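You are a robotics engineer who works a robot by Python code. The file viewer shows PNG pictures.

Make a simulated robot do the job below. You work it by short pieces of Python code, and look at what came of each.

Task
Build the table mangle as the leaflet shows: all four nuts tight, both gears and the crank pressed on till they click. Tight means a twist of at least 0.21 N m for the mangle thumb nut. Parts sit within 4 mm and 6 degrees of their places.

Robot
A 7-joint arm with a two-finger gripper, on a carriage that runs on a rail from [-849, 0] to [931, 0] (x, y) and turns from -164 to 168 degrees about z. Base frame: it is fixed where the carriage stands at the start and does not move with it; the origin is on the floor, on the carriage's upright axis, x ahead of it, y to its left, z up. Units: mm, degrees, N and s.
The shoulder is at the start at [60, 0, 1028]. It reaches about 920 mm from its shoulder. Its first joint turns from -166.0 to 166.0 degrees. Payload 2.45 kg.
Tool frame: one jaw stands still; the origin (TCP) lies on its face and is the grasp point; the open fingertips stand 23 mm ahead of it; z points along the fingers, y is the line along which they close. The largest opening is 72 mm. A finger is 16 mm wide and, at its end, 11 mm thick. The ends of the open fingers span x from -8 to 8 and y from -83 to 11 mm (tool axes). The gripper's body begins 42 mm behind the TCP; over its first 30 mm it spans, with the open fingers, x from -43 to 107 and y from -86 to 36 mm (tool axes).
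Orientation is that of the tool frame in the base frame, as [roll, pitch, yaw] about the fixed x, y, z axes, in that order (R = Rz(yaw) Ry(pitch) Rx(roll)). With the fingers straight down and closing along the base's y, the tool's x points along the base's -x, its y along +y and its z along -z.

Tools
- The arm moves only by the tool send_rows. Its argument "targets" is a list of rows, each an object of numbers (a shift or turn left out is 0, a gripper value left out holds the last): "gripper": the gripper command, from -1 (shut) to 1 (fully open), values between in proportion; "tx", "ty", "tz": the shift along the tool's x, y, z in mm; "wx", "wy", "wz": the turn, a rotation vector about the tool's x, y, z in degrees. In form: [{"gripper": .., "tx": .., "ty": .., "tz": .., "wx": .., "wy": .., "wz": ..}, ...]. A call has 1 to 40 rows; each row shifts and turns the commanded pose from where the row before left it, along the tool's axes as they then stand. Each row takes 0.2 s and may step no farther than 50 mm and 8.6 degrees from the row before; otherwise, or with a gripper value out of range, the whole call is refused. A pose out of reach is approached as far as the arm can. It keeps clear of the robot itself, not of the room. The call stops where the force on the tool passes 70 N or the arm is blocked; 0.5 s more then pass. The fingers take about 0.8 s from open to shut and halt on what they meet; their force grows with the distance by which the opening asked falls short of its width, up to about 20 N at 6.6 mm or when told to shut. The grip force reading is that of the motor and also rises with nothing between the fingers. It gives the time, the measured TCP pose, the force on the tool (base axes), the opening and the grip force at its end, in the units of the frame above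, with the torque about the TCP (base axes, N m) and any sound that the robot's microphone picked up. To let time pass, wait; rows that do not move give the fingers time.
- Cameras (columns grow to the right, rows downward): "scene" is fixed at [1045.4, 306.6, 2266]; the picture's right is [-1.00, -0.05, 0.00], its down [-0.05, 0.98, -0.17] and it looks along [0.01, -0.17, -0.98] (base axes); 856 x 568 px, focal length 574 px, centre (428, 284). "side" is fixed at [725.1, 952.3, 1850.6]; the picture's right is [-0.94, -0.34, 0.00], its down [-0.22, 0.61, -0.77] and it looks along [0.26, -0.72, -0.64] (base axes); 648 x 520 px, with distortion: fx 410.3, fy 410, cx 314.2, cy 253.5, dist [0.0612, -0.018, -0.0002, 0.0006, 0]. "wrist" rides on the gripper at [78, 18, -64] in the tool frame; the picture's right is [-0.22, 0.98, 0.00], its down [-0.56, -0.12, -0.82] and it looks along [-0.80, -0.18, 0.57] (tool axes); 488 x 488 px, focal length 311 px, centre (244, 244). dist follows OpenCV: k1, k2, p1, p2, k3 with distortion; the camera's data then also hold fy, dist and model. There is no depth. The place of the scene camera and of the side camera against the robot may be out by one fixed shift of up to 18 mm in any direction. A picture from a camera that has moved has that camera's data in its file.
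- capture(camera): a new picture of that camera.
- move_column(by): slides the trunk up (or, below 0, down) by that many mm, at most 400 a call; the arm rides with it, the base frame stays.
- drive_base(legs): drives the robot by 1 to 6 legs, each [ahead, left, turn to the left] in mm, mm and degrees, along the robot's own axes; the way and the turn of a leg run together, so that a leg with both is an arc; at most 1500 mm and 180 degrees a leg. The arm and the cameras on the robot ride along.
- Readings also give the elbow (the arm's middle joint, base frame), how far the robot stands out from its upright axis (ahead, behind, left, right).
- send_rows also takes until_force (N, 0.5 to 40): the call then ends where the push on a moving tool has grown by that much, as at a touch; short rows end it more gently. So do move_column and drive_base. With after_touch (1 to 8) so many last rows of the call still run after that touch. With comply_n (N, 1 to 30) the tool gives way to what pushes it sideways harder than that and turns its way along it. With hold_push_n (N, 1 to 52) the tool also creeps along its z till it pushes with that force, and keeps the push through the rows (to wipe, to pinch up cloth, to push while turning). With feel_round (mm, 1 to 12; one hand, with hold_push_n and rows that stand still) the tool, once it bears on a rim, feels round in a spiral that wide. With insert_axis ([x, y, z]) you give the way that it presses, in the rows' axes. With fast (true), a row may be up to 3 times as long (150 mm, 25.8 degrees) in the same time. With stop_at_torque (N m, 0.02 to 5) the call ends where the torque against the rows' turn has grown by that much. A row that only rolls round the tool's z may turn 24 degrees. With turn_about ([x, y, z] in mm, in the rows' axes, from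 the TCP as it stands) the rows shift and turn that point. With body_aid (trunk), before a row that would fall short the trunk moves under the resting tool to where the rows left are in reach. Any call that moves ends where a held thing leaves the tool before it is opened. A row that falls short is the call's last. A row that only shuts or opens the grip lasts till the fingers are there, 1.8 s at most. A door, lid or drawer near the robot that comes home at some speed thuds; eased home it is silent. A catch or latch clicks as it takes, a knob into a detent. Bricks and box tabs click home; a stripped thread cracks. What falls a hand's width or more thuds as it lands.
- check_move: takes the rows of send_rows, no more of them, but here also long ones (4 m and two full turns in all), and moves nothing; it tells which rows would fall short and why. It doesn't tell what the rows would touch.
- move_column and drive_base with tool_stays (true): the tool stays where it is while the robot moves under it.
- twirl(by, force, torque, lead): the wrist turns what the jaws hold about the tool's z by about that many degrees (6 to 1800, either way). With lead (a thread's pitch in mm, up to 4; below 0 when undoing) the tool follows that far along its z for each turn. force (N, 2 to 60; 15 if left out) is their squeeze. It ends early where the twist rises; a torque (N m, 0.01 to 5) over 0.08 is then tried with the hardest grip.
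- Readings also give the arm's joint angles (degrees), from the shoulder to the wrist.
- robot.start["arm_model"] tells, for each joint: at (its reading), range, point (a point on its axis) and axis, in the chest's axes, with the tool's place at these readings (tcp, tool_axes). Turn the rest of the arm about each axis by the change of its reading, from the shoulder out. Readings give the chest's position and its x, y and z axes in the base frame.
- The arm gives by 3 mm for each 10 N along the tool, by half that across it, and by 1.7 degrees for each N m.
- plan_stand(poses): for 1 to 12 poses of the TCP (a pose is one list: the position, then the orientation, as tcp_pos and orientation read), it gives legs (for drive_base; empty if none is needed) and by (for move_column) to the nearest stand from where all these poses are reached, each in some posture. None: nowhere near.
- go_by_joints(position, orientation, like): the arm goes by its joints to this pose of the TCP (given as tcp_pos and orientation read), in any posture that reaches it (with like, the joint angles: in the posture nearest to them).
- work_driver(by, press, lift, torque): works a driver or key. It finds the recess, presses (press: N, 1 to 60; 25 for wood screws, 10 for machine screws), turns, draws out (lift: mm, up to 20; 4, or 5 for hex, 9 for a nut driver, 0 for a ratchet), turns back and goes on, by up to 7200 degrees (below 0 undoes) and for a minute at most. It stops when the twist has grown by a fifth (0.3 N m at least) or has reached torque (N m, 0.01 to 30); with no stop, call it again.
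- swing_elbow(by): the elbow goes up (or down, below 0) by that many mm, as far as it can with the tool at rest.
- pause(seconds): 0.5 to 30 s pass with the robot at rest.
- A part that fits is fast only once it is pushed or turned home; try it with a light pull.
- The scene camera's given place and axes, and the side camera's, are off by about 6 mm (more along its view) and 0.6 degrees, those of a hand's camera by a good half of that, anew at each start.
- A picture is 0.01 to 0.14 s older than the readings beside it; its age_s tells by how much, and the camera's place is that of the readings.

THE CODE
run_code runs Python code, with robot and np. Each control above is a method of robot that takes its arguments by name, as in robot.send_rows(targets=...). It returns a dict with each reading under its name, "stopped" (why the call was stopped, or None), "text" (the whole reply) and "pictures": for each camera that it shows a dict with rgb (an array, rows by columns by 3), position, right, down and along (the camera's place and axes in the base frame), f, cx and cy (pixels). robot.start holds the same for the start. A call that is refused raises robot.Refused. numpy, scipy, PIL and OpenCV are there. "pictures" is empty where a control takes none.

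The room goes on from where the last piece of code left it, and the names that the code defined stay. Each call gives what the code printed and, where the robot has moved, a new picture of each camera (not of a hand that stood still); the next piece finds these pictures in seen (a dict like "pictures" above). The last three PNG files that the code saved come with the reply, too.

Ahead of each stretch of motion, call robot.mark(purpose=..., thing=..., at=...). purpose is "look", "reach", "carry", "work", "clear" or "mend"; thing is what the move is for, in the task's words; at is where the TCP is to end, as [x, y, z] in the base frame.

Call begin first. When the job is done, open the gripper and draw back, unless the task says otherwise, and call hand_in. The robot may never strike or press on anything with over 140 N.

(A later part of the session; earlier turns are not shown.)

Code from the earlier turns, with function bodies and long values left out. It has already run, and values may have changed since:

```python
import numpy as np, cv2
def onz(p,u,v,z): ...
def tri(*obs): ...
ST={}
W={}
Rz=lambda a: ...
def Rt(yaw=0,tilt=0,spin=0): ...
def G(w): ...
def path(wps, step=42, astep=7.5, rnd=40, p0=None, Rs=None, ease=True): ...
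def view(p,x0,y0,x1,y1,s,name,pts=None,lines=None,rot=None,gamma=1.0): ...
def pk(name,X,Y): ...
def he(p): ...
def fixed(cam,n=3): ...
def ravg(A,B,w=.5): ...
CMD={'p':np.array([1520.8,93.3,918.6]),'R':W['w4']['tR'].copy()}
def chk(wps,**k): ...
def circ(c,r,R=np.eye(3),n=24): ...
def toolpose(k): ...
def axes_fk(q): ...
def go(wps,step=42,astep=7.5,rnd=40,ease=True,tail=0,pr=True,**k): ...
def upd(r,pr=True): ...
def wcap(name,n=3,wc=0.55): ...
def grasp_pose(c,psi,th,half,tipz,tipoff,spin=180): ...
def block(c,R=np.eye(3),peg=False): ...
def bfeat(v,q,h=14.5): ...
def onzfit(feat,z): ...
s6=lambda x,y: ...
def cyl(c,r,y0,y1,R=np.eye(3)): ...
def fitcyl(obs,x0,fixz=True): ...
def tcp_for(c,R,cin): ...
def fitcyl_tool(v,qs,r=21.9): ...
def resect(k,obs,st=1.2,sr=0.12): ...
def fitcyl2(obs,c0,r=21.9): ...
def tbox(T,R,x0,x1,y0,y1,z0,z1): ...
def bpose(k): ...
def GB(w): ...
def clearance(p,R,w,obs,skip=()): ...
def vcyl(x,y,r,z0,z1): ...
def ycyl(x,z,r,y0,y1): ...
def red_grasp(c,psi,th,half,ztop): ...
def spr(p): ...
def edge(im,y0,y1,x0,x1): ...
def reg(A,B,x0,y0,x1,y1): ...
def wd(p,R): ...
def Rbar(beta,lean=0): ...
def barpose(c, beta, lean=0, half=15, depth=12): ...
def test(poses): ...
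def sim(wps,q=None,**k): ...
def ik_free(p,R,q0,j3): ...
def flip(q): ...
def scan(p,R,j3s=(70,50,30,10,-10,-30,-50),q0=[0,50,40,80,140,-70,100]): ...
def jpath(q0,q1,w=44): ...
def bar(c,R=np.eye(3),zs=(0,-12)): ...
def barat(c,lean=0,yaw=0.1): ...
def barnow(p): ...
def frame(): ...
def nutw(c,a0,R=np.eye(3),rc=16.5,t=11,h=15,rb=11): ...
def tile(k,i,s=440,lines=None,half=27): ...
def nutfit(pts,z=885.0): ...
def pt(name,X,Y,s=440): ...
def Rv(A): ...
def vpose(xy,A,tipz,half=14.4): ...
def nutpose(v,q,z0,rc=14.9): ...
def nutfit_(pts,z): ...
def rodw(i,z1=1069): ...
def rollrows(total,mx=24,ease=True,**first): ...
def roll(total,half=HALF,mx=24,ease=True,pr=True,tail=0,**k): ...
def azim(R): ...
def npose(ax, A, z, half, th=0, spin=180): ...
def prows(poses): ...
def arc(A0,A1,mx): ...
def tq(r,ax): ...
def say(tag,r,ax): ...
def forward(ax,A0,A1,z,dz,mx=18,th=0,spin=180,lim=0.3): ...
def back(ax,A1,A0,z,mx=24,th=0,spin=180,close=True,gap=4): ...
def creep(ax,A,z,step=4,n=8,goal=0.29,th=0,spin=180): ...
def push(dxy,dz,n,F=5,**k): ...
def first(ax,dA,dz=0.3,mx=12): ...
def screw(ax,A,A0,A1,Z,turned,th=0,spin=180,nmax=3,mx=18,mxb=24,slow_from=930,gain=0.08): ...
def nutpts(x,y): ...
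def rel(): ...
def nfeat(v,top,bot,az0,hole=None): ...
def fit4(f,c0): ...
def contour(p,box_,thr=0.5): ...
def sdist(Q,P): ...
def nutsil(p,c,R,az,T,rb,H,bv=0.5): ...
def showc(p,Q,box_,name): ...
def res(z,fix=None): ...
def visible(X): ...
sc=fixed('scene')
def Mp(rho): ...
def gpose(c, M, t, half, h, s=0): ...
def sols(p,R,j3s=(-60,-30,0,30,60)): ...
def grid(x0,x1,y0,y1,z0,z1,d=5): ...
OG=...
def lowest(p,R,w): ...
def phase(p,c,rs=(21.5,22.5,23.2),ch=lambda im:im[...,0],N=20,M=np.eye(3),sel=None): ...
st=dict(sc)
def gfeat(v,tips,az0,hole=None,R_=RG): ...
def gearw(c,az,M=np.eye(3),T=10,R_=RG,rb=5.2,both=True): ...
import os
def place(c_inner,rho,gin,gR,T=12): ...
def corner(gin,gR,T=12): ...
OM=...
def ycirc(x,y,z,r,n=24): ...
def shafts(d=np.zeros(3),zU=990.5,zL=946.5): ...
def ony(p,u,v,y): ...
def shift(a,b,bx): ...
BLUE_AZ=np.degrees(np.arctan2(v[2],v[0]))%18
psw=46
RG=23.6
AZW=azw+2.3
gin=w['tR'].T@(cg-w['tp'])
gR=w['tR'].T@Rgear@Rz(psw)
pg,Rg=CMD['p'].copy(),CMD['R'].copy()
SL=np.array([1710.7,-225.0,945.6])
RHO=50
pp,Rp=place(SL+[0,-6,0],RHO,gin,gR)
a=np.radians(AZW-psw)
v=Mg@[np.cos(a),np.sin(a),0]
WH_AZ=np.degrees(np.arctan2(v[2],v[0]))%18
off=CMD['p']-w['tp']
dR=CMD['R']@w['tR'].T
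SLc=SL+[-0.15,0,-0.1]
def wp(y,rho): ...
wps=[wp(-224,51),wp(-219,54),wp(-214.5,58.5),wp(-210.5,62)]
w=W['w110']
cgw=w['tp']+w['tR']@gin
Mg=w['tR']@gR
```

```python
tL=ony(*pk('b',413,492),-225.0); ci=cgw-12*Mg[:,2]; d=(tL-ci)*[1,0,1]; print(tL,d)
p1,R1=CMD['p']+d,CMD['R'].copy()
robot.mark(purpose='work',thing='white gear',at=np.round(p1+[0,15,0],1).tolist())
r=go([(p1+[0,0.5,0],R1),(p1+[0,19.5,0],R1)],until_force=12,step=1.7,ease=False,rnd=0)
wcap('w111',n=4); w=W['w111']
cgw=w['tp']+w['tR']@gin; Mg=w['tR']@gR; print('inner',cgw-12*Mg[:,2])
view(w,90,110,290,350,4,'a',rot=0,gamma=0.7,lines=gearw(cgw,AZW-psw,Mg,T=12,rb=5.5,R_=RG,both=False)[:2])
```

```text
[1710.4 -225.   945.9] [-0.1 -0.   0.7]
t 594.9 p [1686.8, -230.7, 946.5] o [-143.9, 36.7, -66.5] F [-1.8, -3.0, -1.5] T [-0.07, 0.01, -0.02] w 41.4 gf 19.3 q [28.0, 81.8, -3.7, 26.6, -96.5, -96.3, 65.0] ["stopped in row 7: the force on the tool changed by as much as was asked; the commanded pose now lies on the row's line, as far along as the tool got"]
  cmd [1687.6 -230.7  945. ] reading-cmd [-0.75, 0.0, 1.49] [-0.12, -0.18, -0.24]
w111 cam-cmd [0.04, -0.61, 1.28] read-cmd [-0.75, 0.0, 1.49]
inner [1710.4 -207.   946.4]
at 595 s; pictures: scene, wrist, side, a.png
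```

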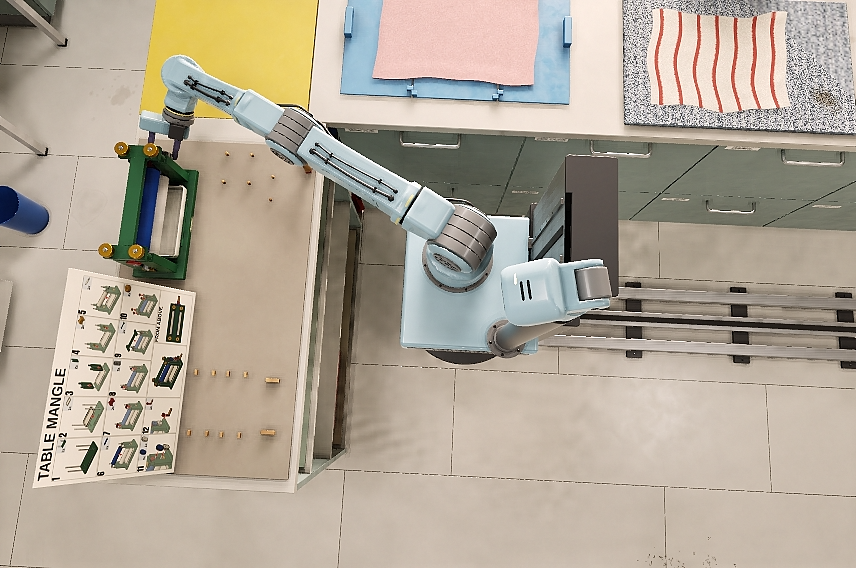

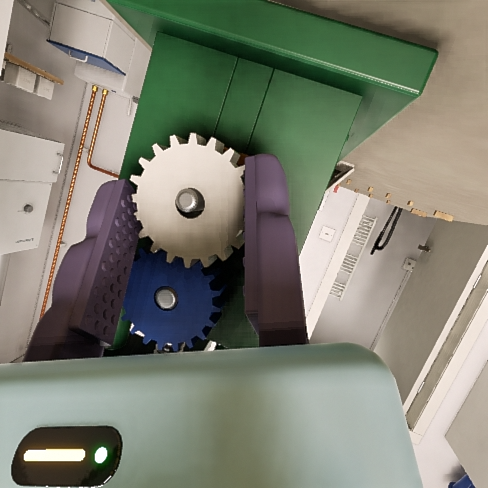

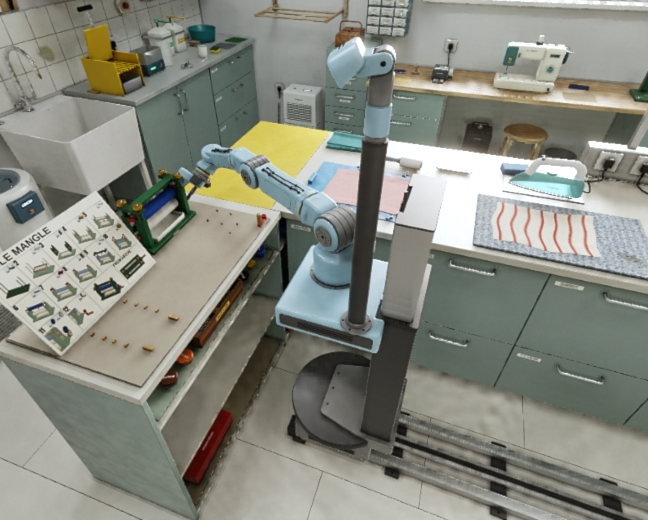

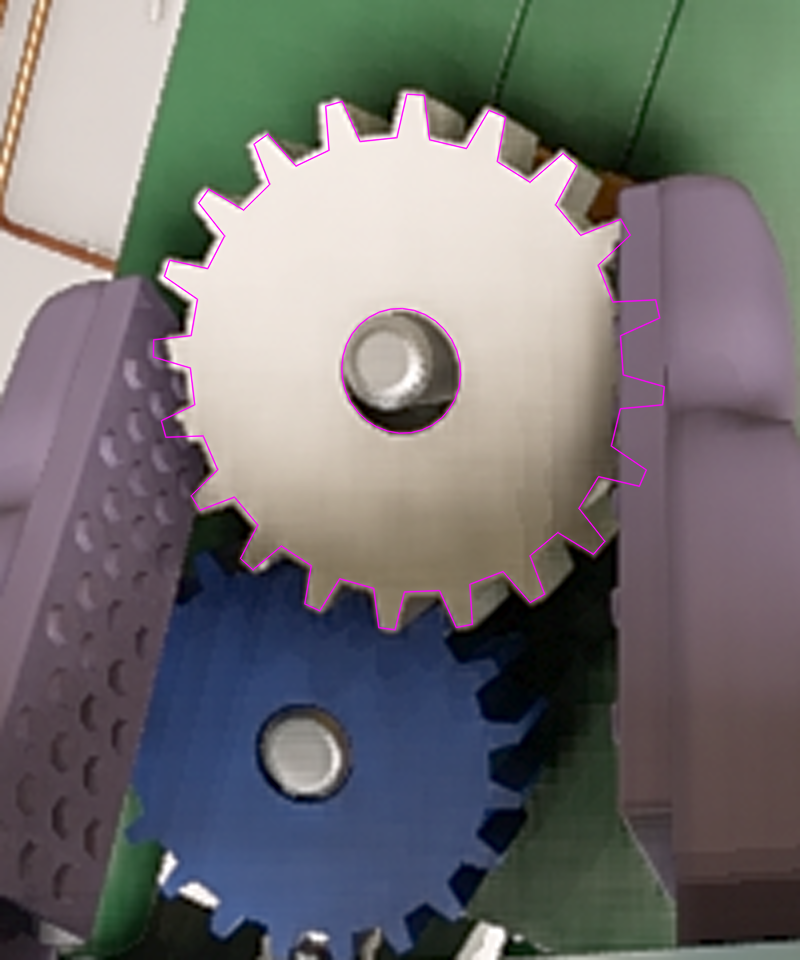

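```python
view(w,160,172,220,232,15,'b',rot=0,gamma=0.7)
view(w,120,230,240,310,8,'c',rot=0,gamma=0.5,lines=gearw((1711.8,-207.5,990),BLUE_AZ,Mp(0),T=12,rb=5.5,R_=RG,both=False)[:2]+gearw(cgw-12*Mg[:,2],AZW-psw,Mg,T=12,rb=5.5,R_=RG,both=False)[:1])
print(r['text'])
```

```text
clock: 594.9
tcp_pos: [1686.8, -230.7, 946.5]
orientation: [-143.9, 36.7, -66.5]
contact_force: [-1.8, -3.0, -1.5]
ft_torque: [-0.07, 0.01, -0.02]
width: 41.4
gripper_force: 19.3
joint angles: [28.0, 81.8, -3.7, 26.6, -96.5, -96.3, 65.0]
elbow: [1346.3, -196.0, 1128.8]
joints allow a turn about the tool's z of: [100.0, -250.0]
trunk travel left (down, up): [-592.0, -2.0]
robot x, y, heading: [932.1, 0.8, -0.2]
stands out: [821.0, 1988.0, 231.0, 410.0]
chest position: [928.1, -0.6, 1109.1]
chest axes: [[1.0, -0.0057, 0.0], [0.0057, 1.0, 0.0003], [0.0, -0.0003, 1.0]]
stopped in row 7: the force on the tool changed by as much as was asked; the commanded pose now lies on the row's line, as far along as the tool got
at 595 s; pictures: b.png, c.png
```

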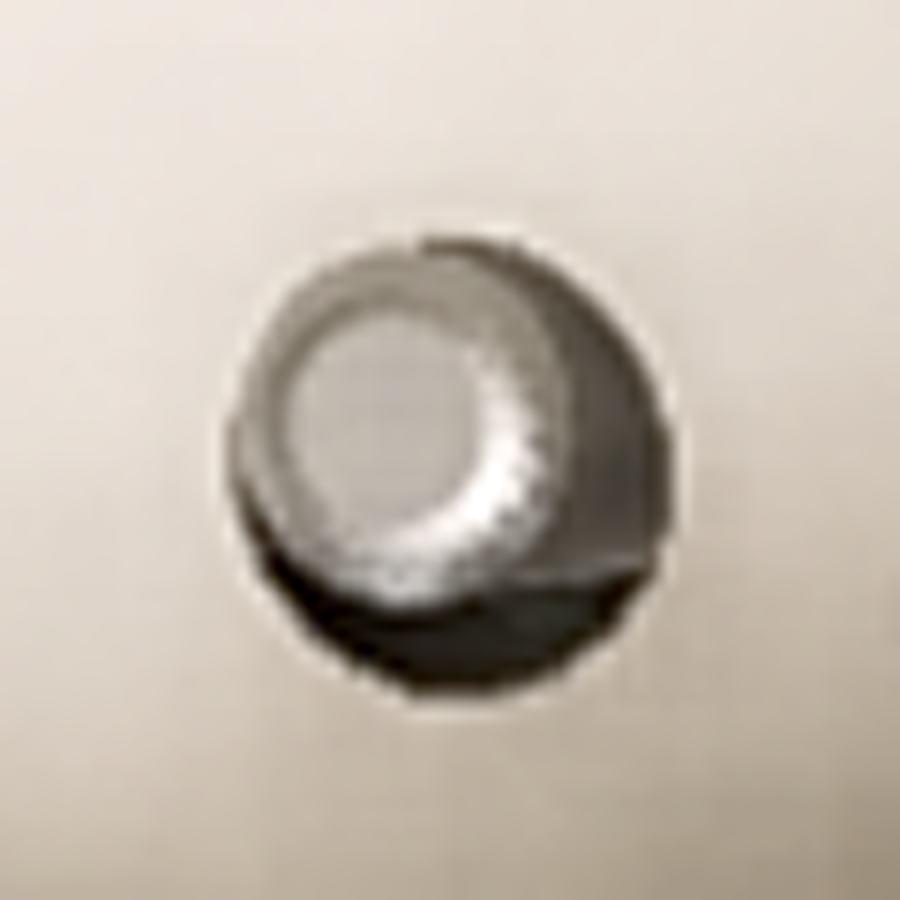

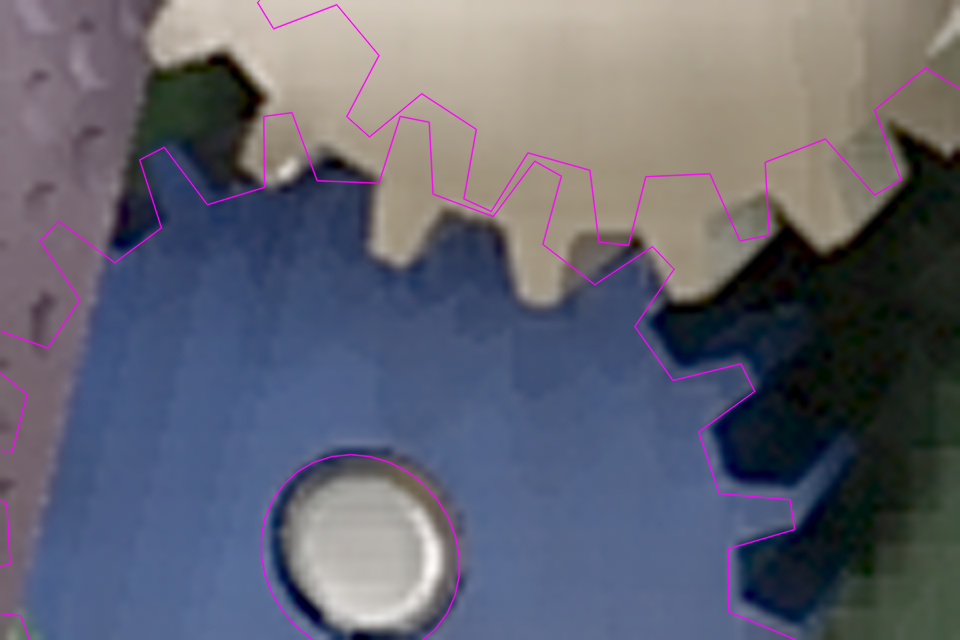

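```python
tL=ony(*pk('b',385,422),-225.0); ci=cgw-12*Mg[:,2]; d=(tL-ci)*[1,0,1]; print(tL,d)
p1,R1=CMD['p']+d*0.9+[0,-1.0,0],CMD['R'].copy()
robot.mark(purpose='work',thing='white gear',at=np.round(p1+[0,12,0],1).tolist())
r=go([(p1,R1)],ease=False)
ax_=(CMD['R'].T@[0,1.,0]).round(4).tolist()
r=robot.send_rows(targets=[{'tx':0.0}]*3,hold_push_n=12,feel_round=2,insert_axis=ax_); upd(r)
CMD['p'],CMD['R']=ST['p'].copy(),ST['R'].copy()
wcap('w112',n=4); w=W['w112']
cgw=w['tp']+w['tR']@gin; Mg=w['tR']@gR; print('inner',cgw-12*Mg[:,2])
view(w,90,110,290,350,4,'a',rot=0,gamma=0.7,lines=gearw(cgw,AZW-psw,Mg,T=12,rb=5.5,R_=RG,both=False)[:2])
```

```text
[1710.1 -225.   945.4] [-0.3 -0.  -1.1]
t 596.0 p [1687.1, -230.4, 944.6] o [-143.9, 36.7, -66.0] F [0.8, 1.0, 0.1] T [0.01, -0.01, 0.0] w 41.4 gf 20.0 q [28.1, 83.0, -3.4, 24.0, -96.3, -97.8, 66.4] []
  cmd [1687.3 -231.7  944. ] reading-cmd [-0.22, 1.3, 0.56] [-0.11, -0.18, 0.26]
t 599.4 p [1686.6, -216.5, 944.9] o [-143.6, 36.9, -66.9] F [2.0, -4.3, 1.4] T [-0.01, -0.03, -0.08] w 41.4 gf 19.8 q [26.7, 78.7, -4.7, 34.0, -96.0, -92.2, 60.2] ['mean force: [1.12, -4.07, 1.54]', 'the tool went since the first touch: [-0.1, 1.6, 0.3]', 'heard: snap', 'stopped in row 3: it sank and bears again, or is held from two sides; the commanded pose is now the measured one']
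w112 cam-cmd [1.13, -1.1, 0.26] read-cmd [0.0, 0.0, 0.0]
inner [1710.  -193.1  946. ]
at 599 s; pictures: scene, wrist, side, a.png
```

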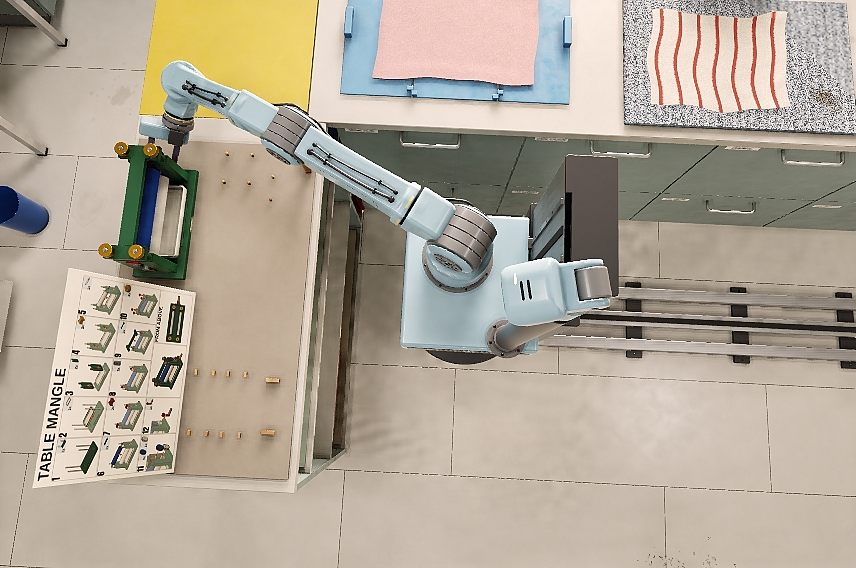

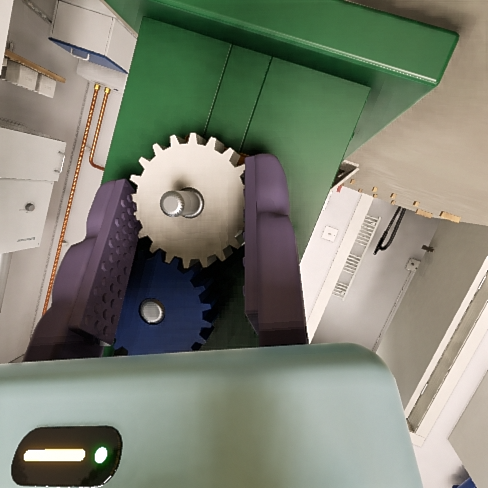

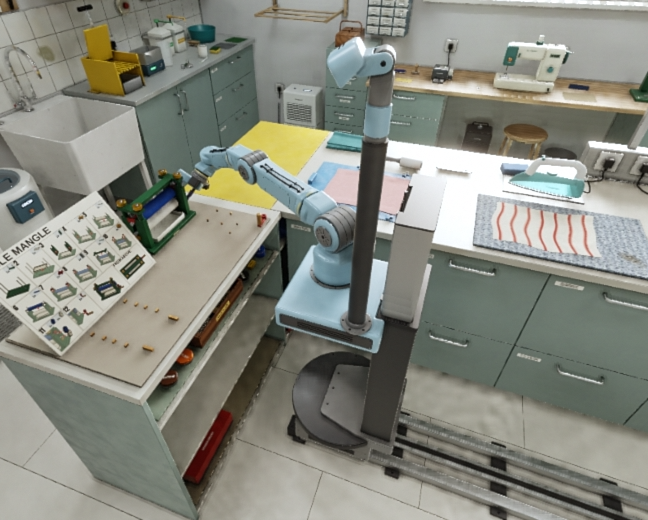

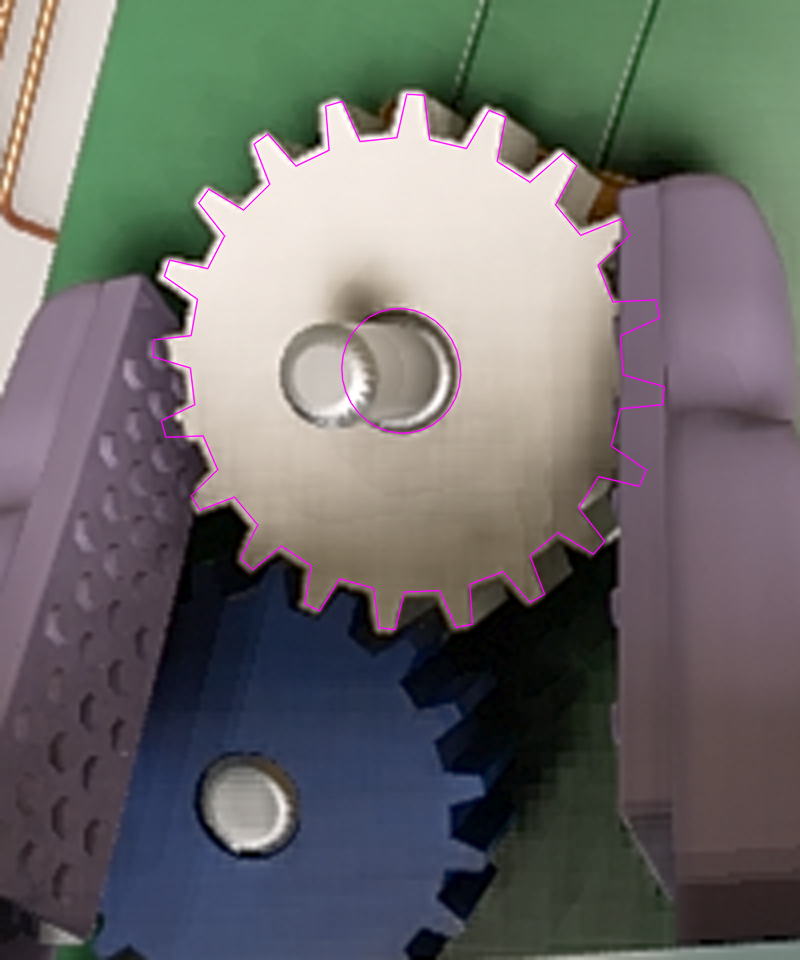

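```python
p1,R1=CMD['p'].copy(),CMD['R'].copy()
robot.mark(purpose='work',thing='white gear',at=np.round(p1+[0,-1,0],1).tolist())
r=go([(p1+[0,-5.5,0],R1)],step=1.6,ease=False,tail=2)
wcap('w113',n=4); w=W['w113']
view(w,130,160,250,260,8,'a',rot=0,gamma=0.7); view(W['w112'],130,160,250,260,8,'b',rot=0,gamma=0.7)
sc2=fixed('scene'); print('px shift',shift(sc,sc2,(128,262,195,285)))
```

```text
t 600.7 p [1687.5, -218.6, 946.2] o [-143.8, 36.9, -66.6] F [-0.6, 5.0, -3.5] T [-0.04, 0.04, 0.01] w 41.4 gf 19.7 q [26.9, 79.6, -4.5, 31.8, -96.0, -93.5, 61.8] ['mean force: [-0.39, 4.0, -3.43]']
  cmd [1686.6 -222.   944.9] reading-cmd [0.9, 3.4, 1.3] [-0.06, 0.15, 0.42]
w113 cam-cmd [2.13, 3.65, 0.9] read-cmd [0.9, 3.4, 1.3]
px shift [-0.07000000029802322, 0.07999999821186066]
at 601 s; pictures: scene, wrist, side, a.png, b.png
```

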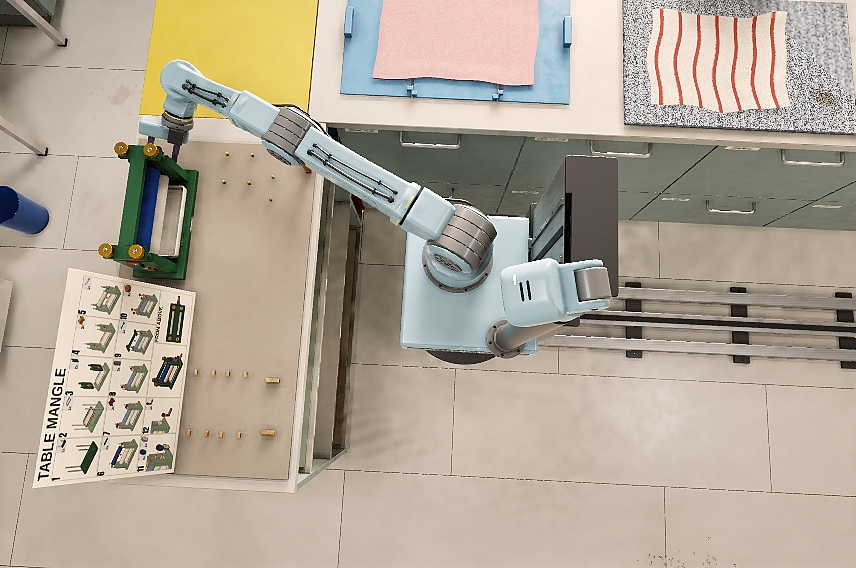

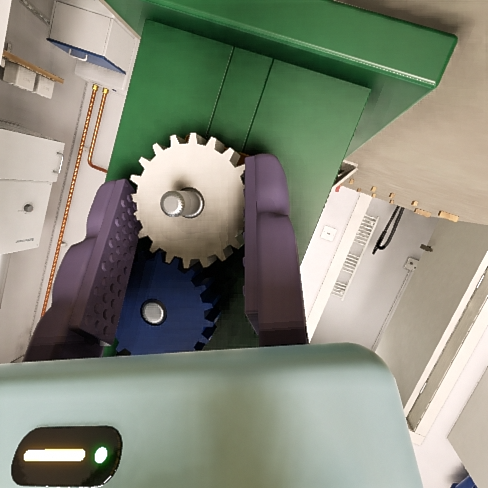

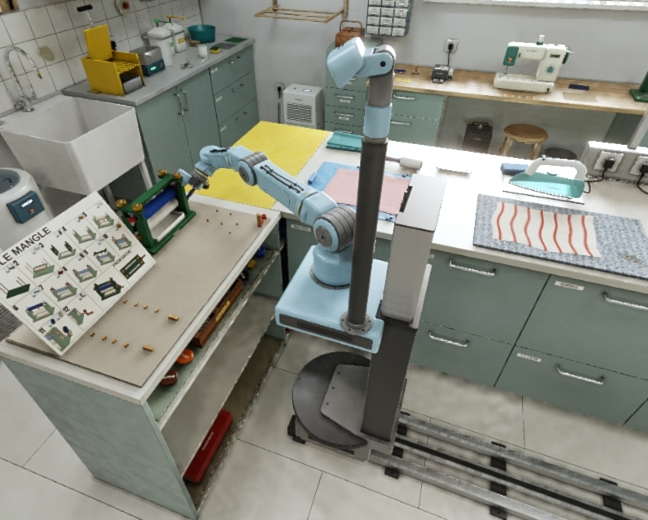

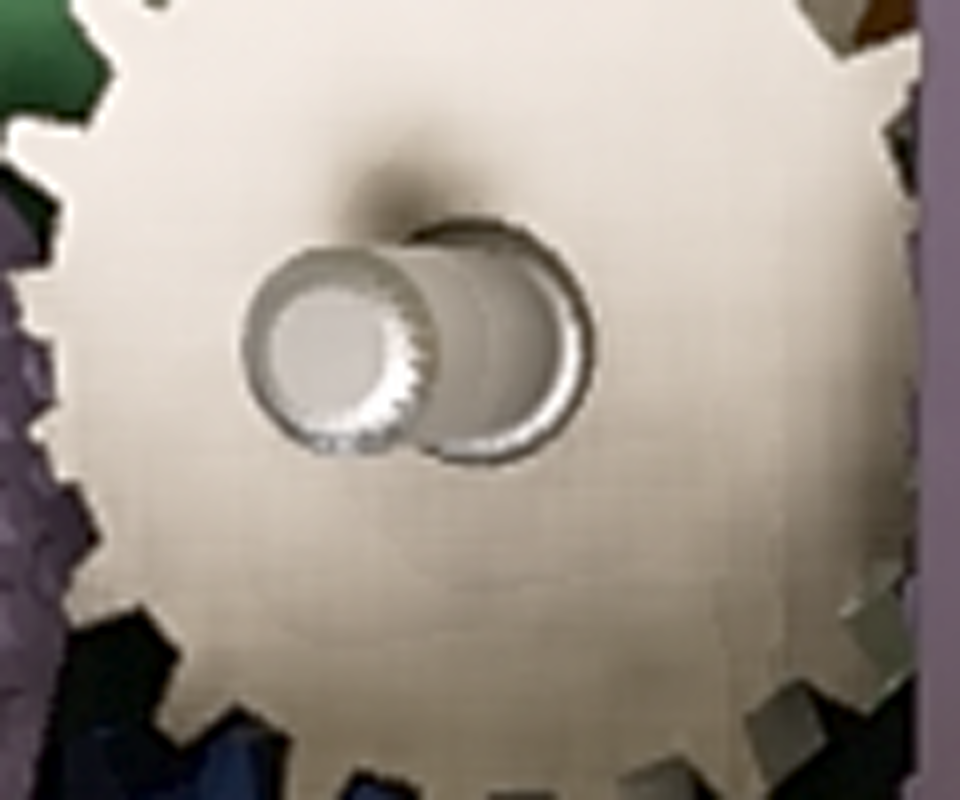

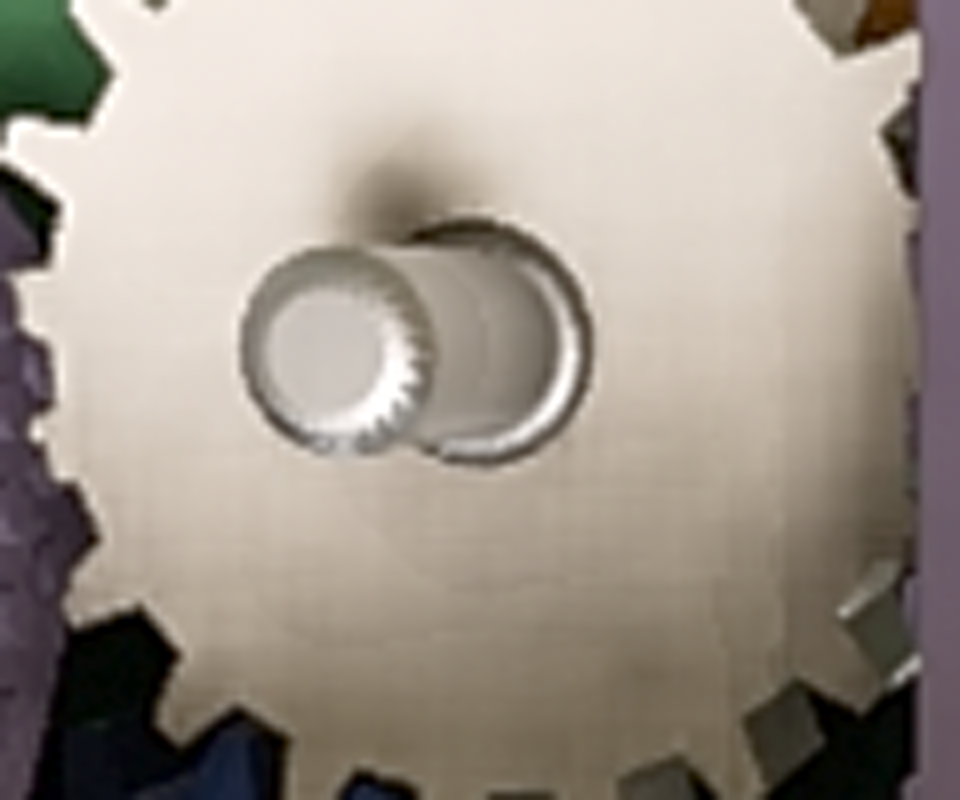

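```python
print('tri hub',tri((W['w0'],240+742/4,256/4),(W['w45'],330-528/6,380-275/6),(st,285+260/12,135+160/12)))
TC=50; ALPHA=-38; psc=97-ALPHA
for psi_ in (97,120,135):
    p,R=gpose((1379.1,-275,870),Rz(psi_),TC,15,6.5); print(psi_,wd(p,R),lowest(p,R,32),sols(p,R,(-15,0,15)).tolist())
for rho,y in ((48,-229),(52,-229),(52,-208)):
    p,R=gpose((1710.3,y,945.7),Mp(rho),TC,11,6.5,s=-1); print(rho,y,wd(p,R),lowest(p,R,22),clearance(p,R,22,{k:OM[k] for k in('blue','base','cheek')}))
old=(CMD['p'].copy(),CMD['R'].copy())
p1,R1=CMD['p']+[0,3,0],CMD['R'].copy()
pa=p1+3.2*R1[:,1]; pb=pa-30*R1[:,2]+[-8,-14,0]
ph,Rh=gpose((1379.1,-275,870+32),Rz(psc),TC,15,6.5,s=-1)
wps=[(pa-12*R1[:,2]+[0,-6,0],R1,52),(pb,R1,52),(np.array([1600,-310,985.]),ravg(R1,Rt(60,TC,180),0.6),40),(np.array([1490,-310,985.]),Rt(75,TC,180),32),(ph+[12,-8,25],Rh,32),(ph,Rh,32)]
CMD['p']=pa.copy()
Q=sim(wps); print(Q[::2].round().astype(int),Q[-1].round()); worst={}
OM2={**OM,'crank':OG['crank']}
for a,b,w_ in path(wps,p0=CMD['p'],Rs=CMD['R'])[0]:
    for k,v in clearance(a,b,w_,OM2).items(): worst[k]=min(worst.get(k,1e9),v[1])
    worst['low']=min(worst.get('low',1e9),lowest(a,b,w_)); worst['wd']=max(worst.get('wd',0),wd(a,b))
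print(worst,clearance(pa,R1,52,OM),clearance(p1,R1,52,{'blue':OM['blue']})); CMD['p']=old[0]
```

```text
tri hub (array([1379.2, -226.1,  951.2]), [70.8, 61.6, 26.6])
97 606.6 876.5 [[36, 65, -15, 81, 7, 103, -19], [36, 65, -15, 81, -108, -103, -135], [45, 63, 0, 81, 0, 96, -8], [45, 63, 0, 81, -122, -96, -130], [53, 65, 15, 81, -10, 91, 4], [53, 64, 15, 81, -136, -91, -123]]
120 630.6 876.5 [[31, 67, -15, 74, -10, 111, -32], [31, 67, -15, 74, -118, -111, -140], [39, 66, 0, 74, -19, 107, -21], [39, 66, 0, 74, -131, -107, -133], [47, 67, 15, 74, -28, 105, -11], [47, 67, 15, 74, -143, -105, -125]]
135 636.7 876.5 [[28, 68, -15, 72, -20, 113, -40], [28, 68, -15, 72, -126, -113, -146], [36, 67, 0, 72, -29, 110, -30], [36, 67, 0, 72, -137, -110, -138], [44, 68, 15, 72, -39, 110, -21], [44, 68, 15, 72, -148, -110, -130]]
48 -229 718.5 900.3 {'blue': ('mov', 28.9), 'base': ('fix', 53.3), 'cheek': ('fix', 40.0)}
52 -229 724.5 902.1 {'blue': ('mov', 29.4), 'base': ('fix', 54.5), 'cheek': ('fix', 40.0)}
52 -208 713.9 902.1 {'blue': ('mov', 11.2), 'base': ('fix', 42.9), 'cheek': ('fix', 19.0)}
[[  28   78   -4   34  -96  -94   61    0]
 [  31   75   -4   38  -96  -95   48    0]
 [  32   73   -4   41  -96  -95   31    0]
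 [  33   72   -4   44  -97  -95   15    0]
 [  34   70   -4   47  -97  -95   -2    0]
 [  35   68   -4   51  -97  -94  -19    0]
 [  36   66   -5   55  -98  -93  -36    0]
 [  38   66   -3   57  -98  -96  -51    0]
 [  39   64   -3   60  -99  -98  -66    0]
 [  41   63   -2   64 -101 -100  -82    0]
 [  41   61   -2   68 -103 -100  -98    0]
 [  42   61   -2   68 -106 -105 -108    0]
 [  41   63   -1   66 -111 -114 -111    0]
 [  39   64   -1   65 -116 -120 -117    0]
 [  37   63   -2   67 -124 -122 -126    0]
 [  35   63   -2   72 -133 -117 -136    0]] [  34.   64.   -3.   73. -134. -114. -138.    0.]
{'shaftL': 17.9, 'cheek': 23.1, 'base': 45.6, 'pins': 77.2, 'blue': 8.8, 'crank': 20.8, 'low': np.float64(902.6), 'wd': 721.1} {'shaftL': ('fix', 18.1), 'cheek': ('fix', 6.8), 'base': ('fix', 31.4), 'pins': ('body', 80.0), 'blue': ('mov', 3.8)} {'blue': ('mov', 4.5)}
at 601 s; pictures: none, as the robot has not moved
```

```python
robot.mark(purpose='clear',thing='white gear',at=np.round(pb,1).tolist())
rows,p,R=prows([(p1,R1),{'gripper':G(52)},(pa,R1)])
r=robot.send_rows(targets=rows); upd(r); CMD['p'],CMD['R']=p,R
robot.mark(purpose='reach',thing='crank',at=np.round(ph,1).tolist())
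r=go(wps,tail=1)
wcap('w114',n=4); w=W['w114']
```

```text
t 602.6 p [1685.1, -218.4, 946.4] o [-143.7, 36.9, -66.6] F [-0.2, 0.5, -0.1] T [0.01, -0.01, -0.01] w 51.7 gf 0.0 q [26.8, 78.5, -4.7, 34.1, -95.9, -92.8, 60.3] []
t 609.4 p [1400.9, -276.4, 932.9] o [-179.9, -49.8, 135.3] F [-0.3, -0.5, -0.1] T [0.01, 0.01, -0.01] w 31.7 gf 0.1 q [33.6, 63.5, -4.0, 72.5, -132.7, -115.0, -138.3] []
  cmd [1399.2 -273.9  929.4] reading-cmd [1.66, -2.48, 3.49] [-0.19, -0.1, 0.38]
w114 cam-cmd [1.63, -1.54, 4.62] read-cmd [1.66, -2.48, 3.49]
at 609 s; pictures: scene, wrist, side
```

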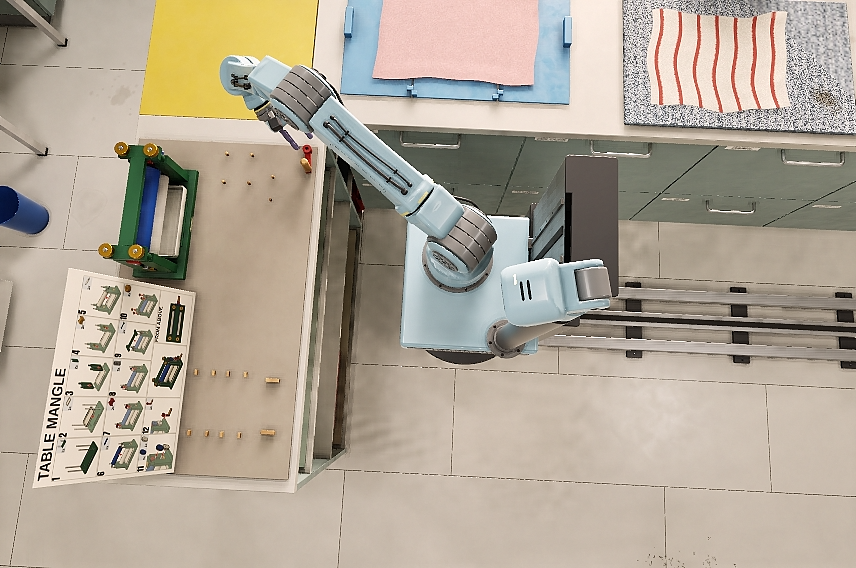

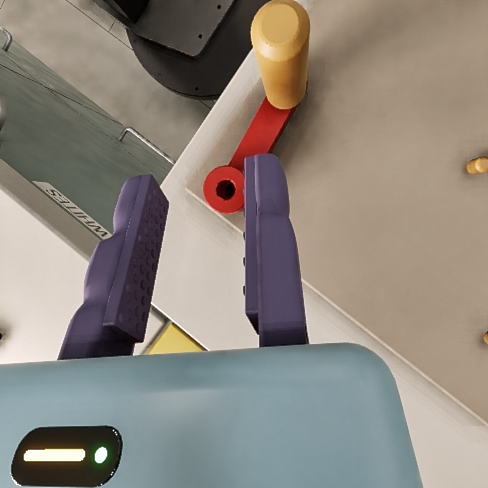

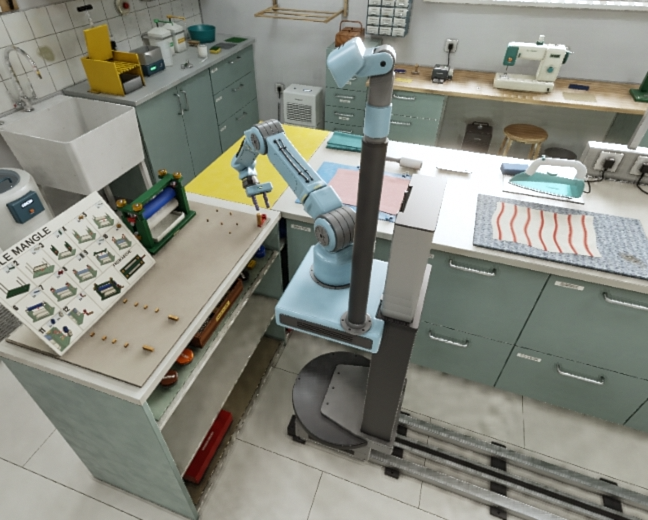

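```python
CMD['p']=0.5*(ST['p']+w['cp']); CMD['R']=ravg(ST['R'],w['cR'])
wcap('w114',n=4); w=W['w114']
view(w,185,90,315,225,7,'a',rot=0,gamma=0.75)
view(w,235,0,325,125,8,'b',rot=0,gamma=0.85)
view(W['w100'],340,195,488,300,6,'c',rot=0,gamma=0.7)
view(W['w45'],170,270,330,380,6,'d',gamma=0.8); os.remove('d.png')
```

```text
w114 cam-cmd [-0.02, 0.47, 0.57] read-cmd [0.02, -0.47, -0.57]
at 609 s; pictures: a.png, b.png, c.png
```

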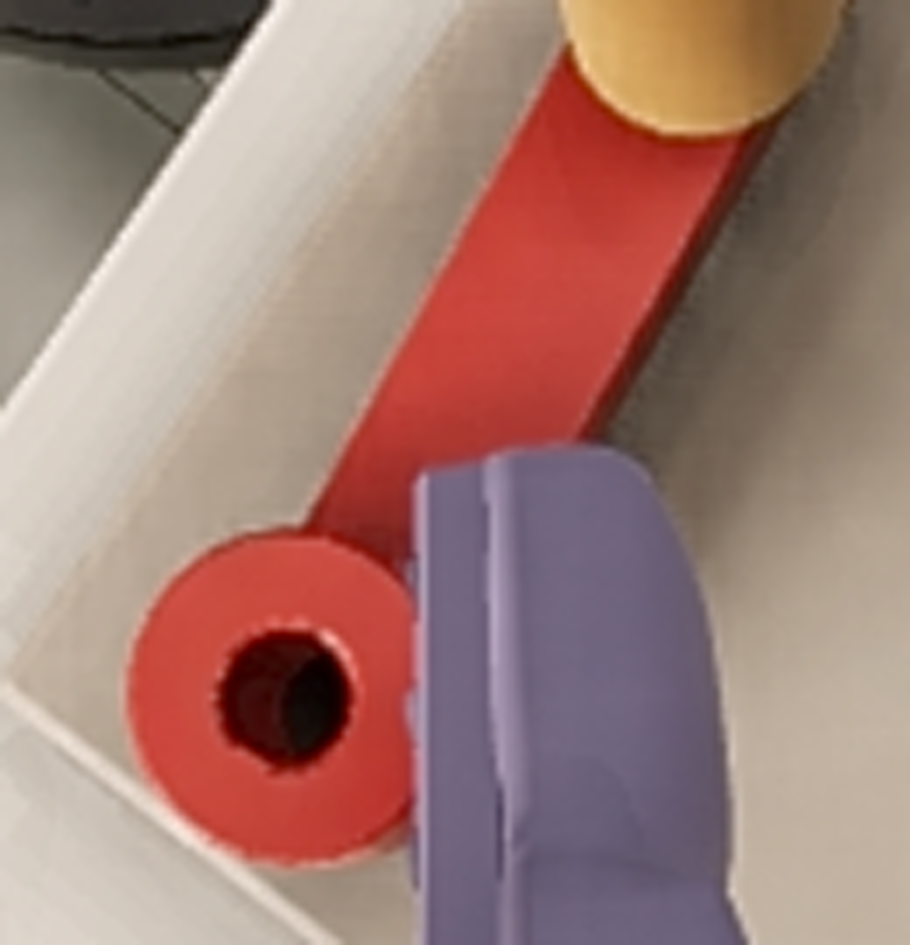

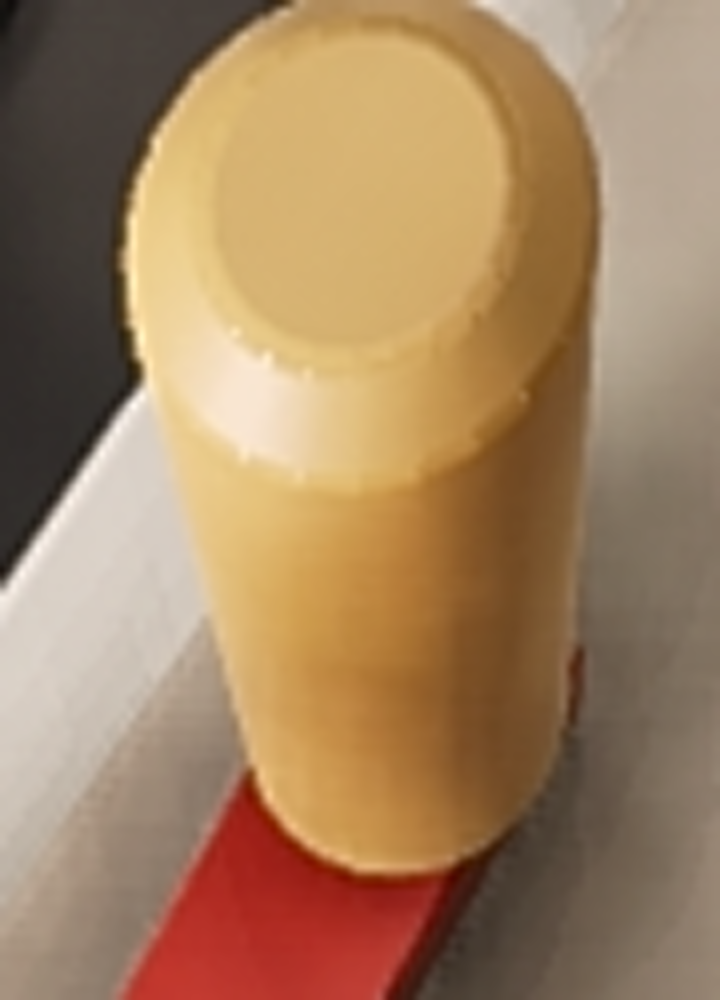

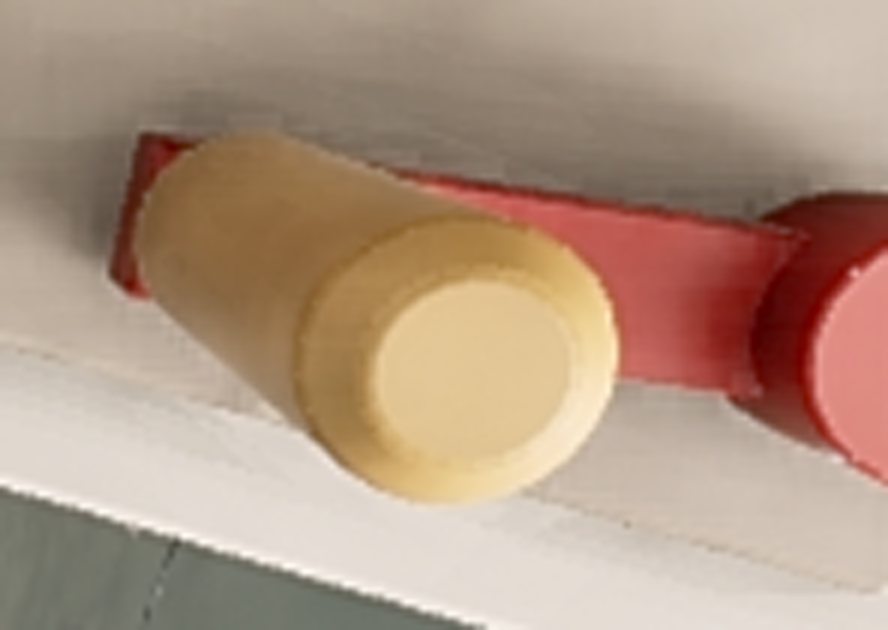

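```python
hub=tri(pk('a',285,697),pk('d',528,275),(st,285+260/12,135+160/12)); print('hub',hub)
print('hub2',tri(pk('a',285,697),pk('d',528,275)))
hd=tri(pk('b',364,188),pk('c',472,370)); print('handle top',hd)
for z in (884,886,888):
    a,b=onz(*pk('a',128,690),z),onz(*pk('a',285,697),z); print(z,b,'r',np.linalg.norm(a-b).round(1),'bore',(np.linalg.norm(onz(*pk('a',218,697),z)-onz(*pk('a',352,697),z))).round(1))
for z in (874,876,878):
    L1=[onz(*pk('a',*q),z)[:2] for q in((310,522),(570,42))]; L2=[onz(*pk('a',*q),z)[:2] for q in((578,438),(748,135))]
    L3=[onz(*pk('c',*q),z)[:2] for q in((800,236),(420,182))]; L4=[onz(*pk('c',*q),z)[:2] for q in((745,395),(622,378))]
    az=lambda L:round(np.degrees(np.arctan2(*(L[1]-L[0])[::-1])),1)
    n=np.array([np.sin(np.radians(97)),-np.cos(np.radians(97))])
    print(z,[az(L) for L in(L1,L2,L3,L4)],[round(float((np.mean(L,0)-hub[0][:2])@n),1) for L in(L1,L2,L3,L4)])
```

```text
hub (array([1379. , -275.5,  886.9]), [0.8, 0.7, 0.2])
hub2 (array([1378.4, -275.6,  885.8]), [0.7, 0.7])
handle top (array([1373.3, -223.3,  931.9]), [0.0, 0.0])
884 [1378. -275.  884.] r 11.0 bore 9.2
886 [1378.4 -274.9  886. ] r 10.8 bore 9.1
888 [1378.9 -274.7  888. ] r 10.7 bore 9.0
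874 [np.float64(97.2), np.float64(97.2), np.float64(97.4), np.float64(98.3)] [-7.9, 5.9, 6.5, -7.5]
876 [np.float64(97.2), np.float64(97.2), np.float64(97.4), np.float64(98.3)] [-7.3, 6.3, 6.7, -7.2]
878 [np.float64(97.2), np.float64(97.2), np.float64(97.4), np.float64(98.3)] [-6.8, 6.6, 6.8, -6.9]
at 609 s; pictures: none, as the robot has not moved
```

```python
off=CMD['p']-w['tp']; psc=135.2
c0=np.array([1378.5,-275.0,870.0])
pg,Rg=gpose(c0+off,Rz(psc),TC,15.5,5.5,s=-1); pg2,_=gpose(c0+off,Rz(psc),TC,10.7,5.5,s=-1)
robot.mark(purpose='reach',thing='crank',at=np.round(pg2,1).tolist())
r=go([(pg+[0,0,14],Rg)],ease=False,pr=False)
r=go([(pg,Rg)],until_force=4)
wcap('w115',n=3); w=W['w115']
view(w,160,110,290,245,7,'a',rot=0,gamma=0.75,lines=[circ((1378.5,-275,886),11),circ((1378.5,-275,886),4.5)])
```

```text
t 611.1 p [1398.4, -273.9, 895.1] o [-180.0, -50.0, 135.4] F [0.2, 0.0, 0.7] T [0.0, -0.01, -0.02] w 31.7 gf 0.0 q [33.4, 67.1, -4.4, 72.0, -134.4, -110.8, -141.0] []
  cmd [1399.  -273.5  896.4] reading-cmd [-0.58, -0.42, -1.34] [-0.0, -0.0, 0.2]
w115 cam-cmd [-1.46, 1.49, 0.52] read-cmd [-0.58, -0.42, -1.34]
at 611 s; pictures: scene, wrist, side, a.png
```

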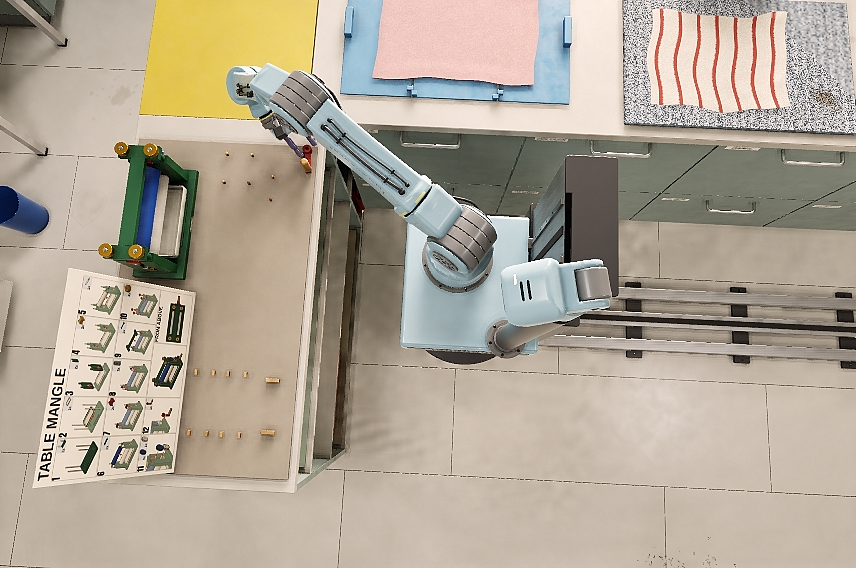

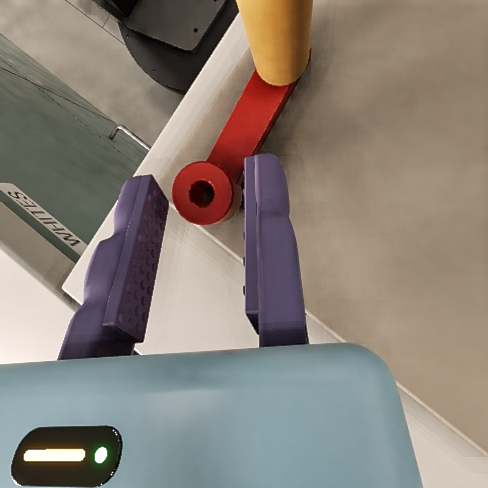

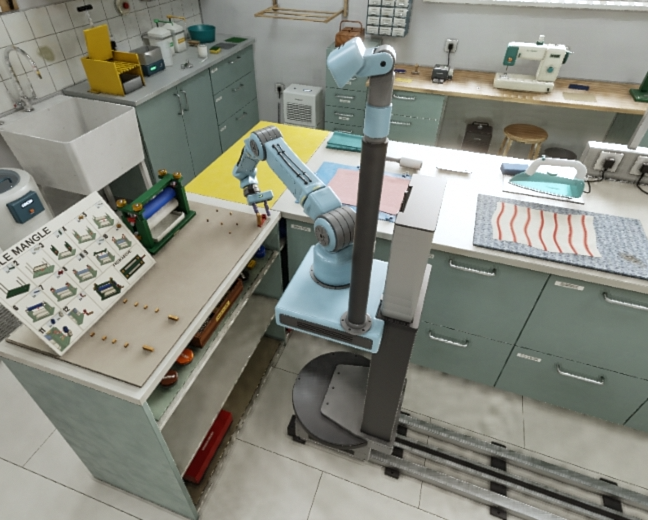

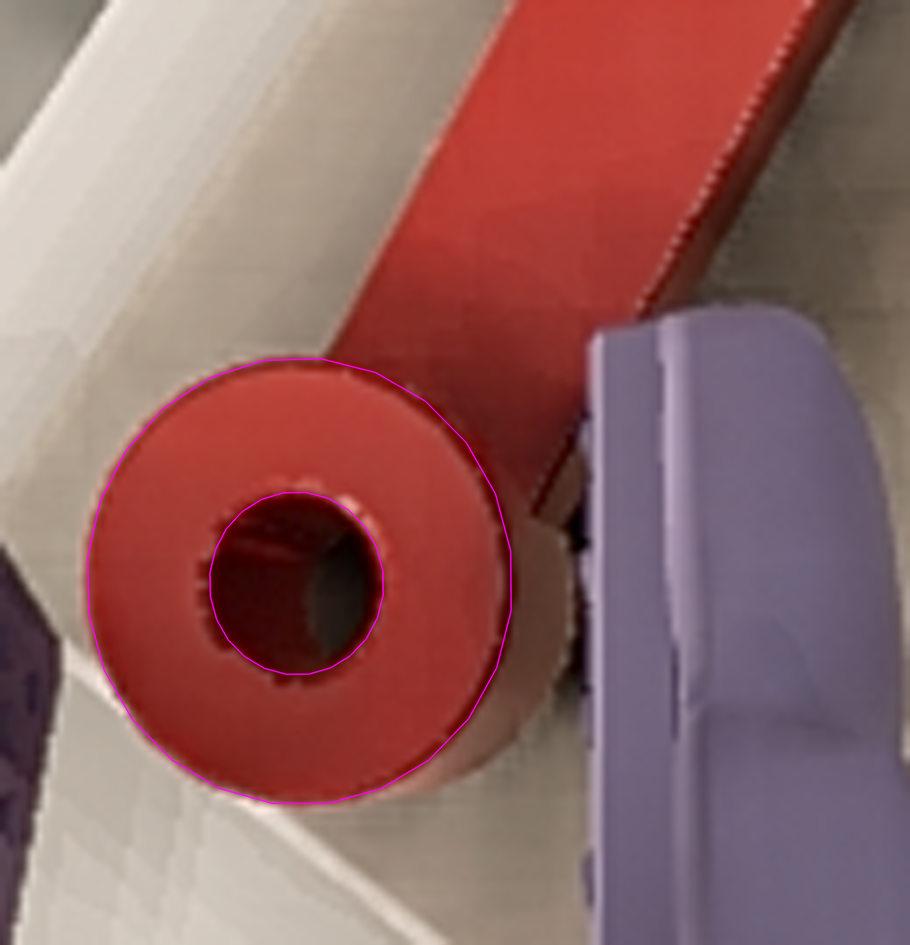

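```python
off=CMD['p']-w['tp']
pg2,_=gpose(c0+off,Rz(psc),TC,10.9,5.5,s=-1.1)
robot.mark(purpose='reach',thing='crank',at=np.round(pg2,1).tolist())
rows,p,R=prows([(pg2,Rg),{'gripper':-1.0}])
r=robot.send_rows(targets=rows); upd(r); CMD['p'],CMD['R']=p,R
wcap('w116',n=4); w=W['w116']
view(w,170,50,340,240,5,'a',rot=0,gamma=0.75,lines=[circ((1378.5,-275,886),11),circ((1378.5,-275,886),4.5)])
view(w,175,150,265,235,11,'b',rot=0,gamma=0.7)
```

```text
t 611.7 p [1396.0, -276.1, 893.9] o [-180.0, -50.0, 135.4] F [-0.1, -1.0, 0.3] T [-0.01, 0.03, 0.03] w 21.4 gf 20.0 q [33.7, 67.1, -4.5, 72.2, -134.6, -110.7, -141.4] []
w116 cam-cmd [-0.41, -0.21, -1.08] read-cmd [-0.25, 0.93, -2.74]
at 612 s; pictures: scene, wrist, side, a.png, b.png
```

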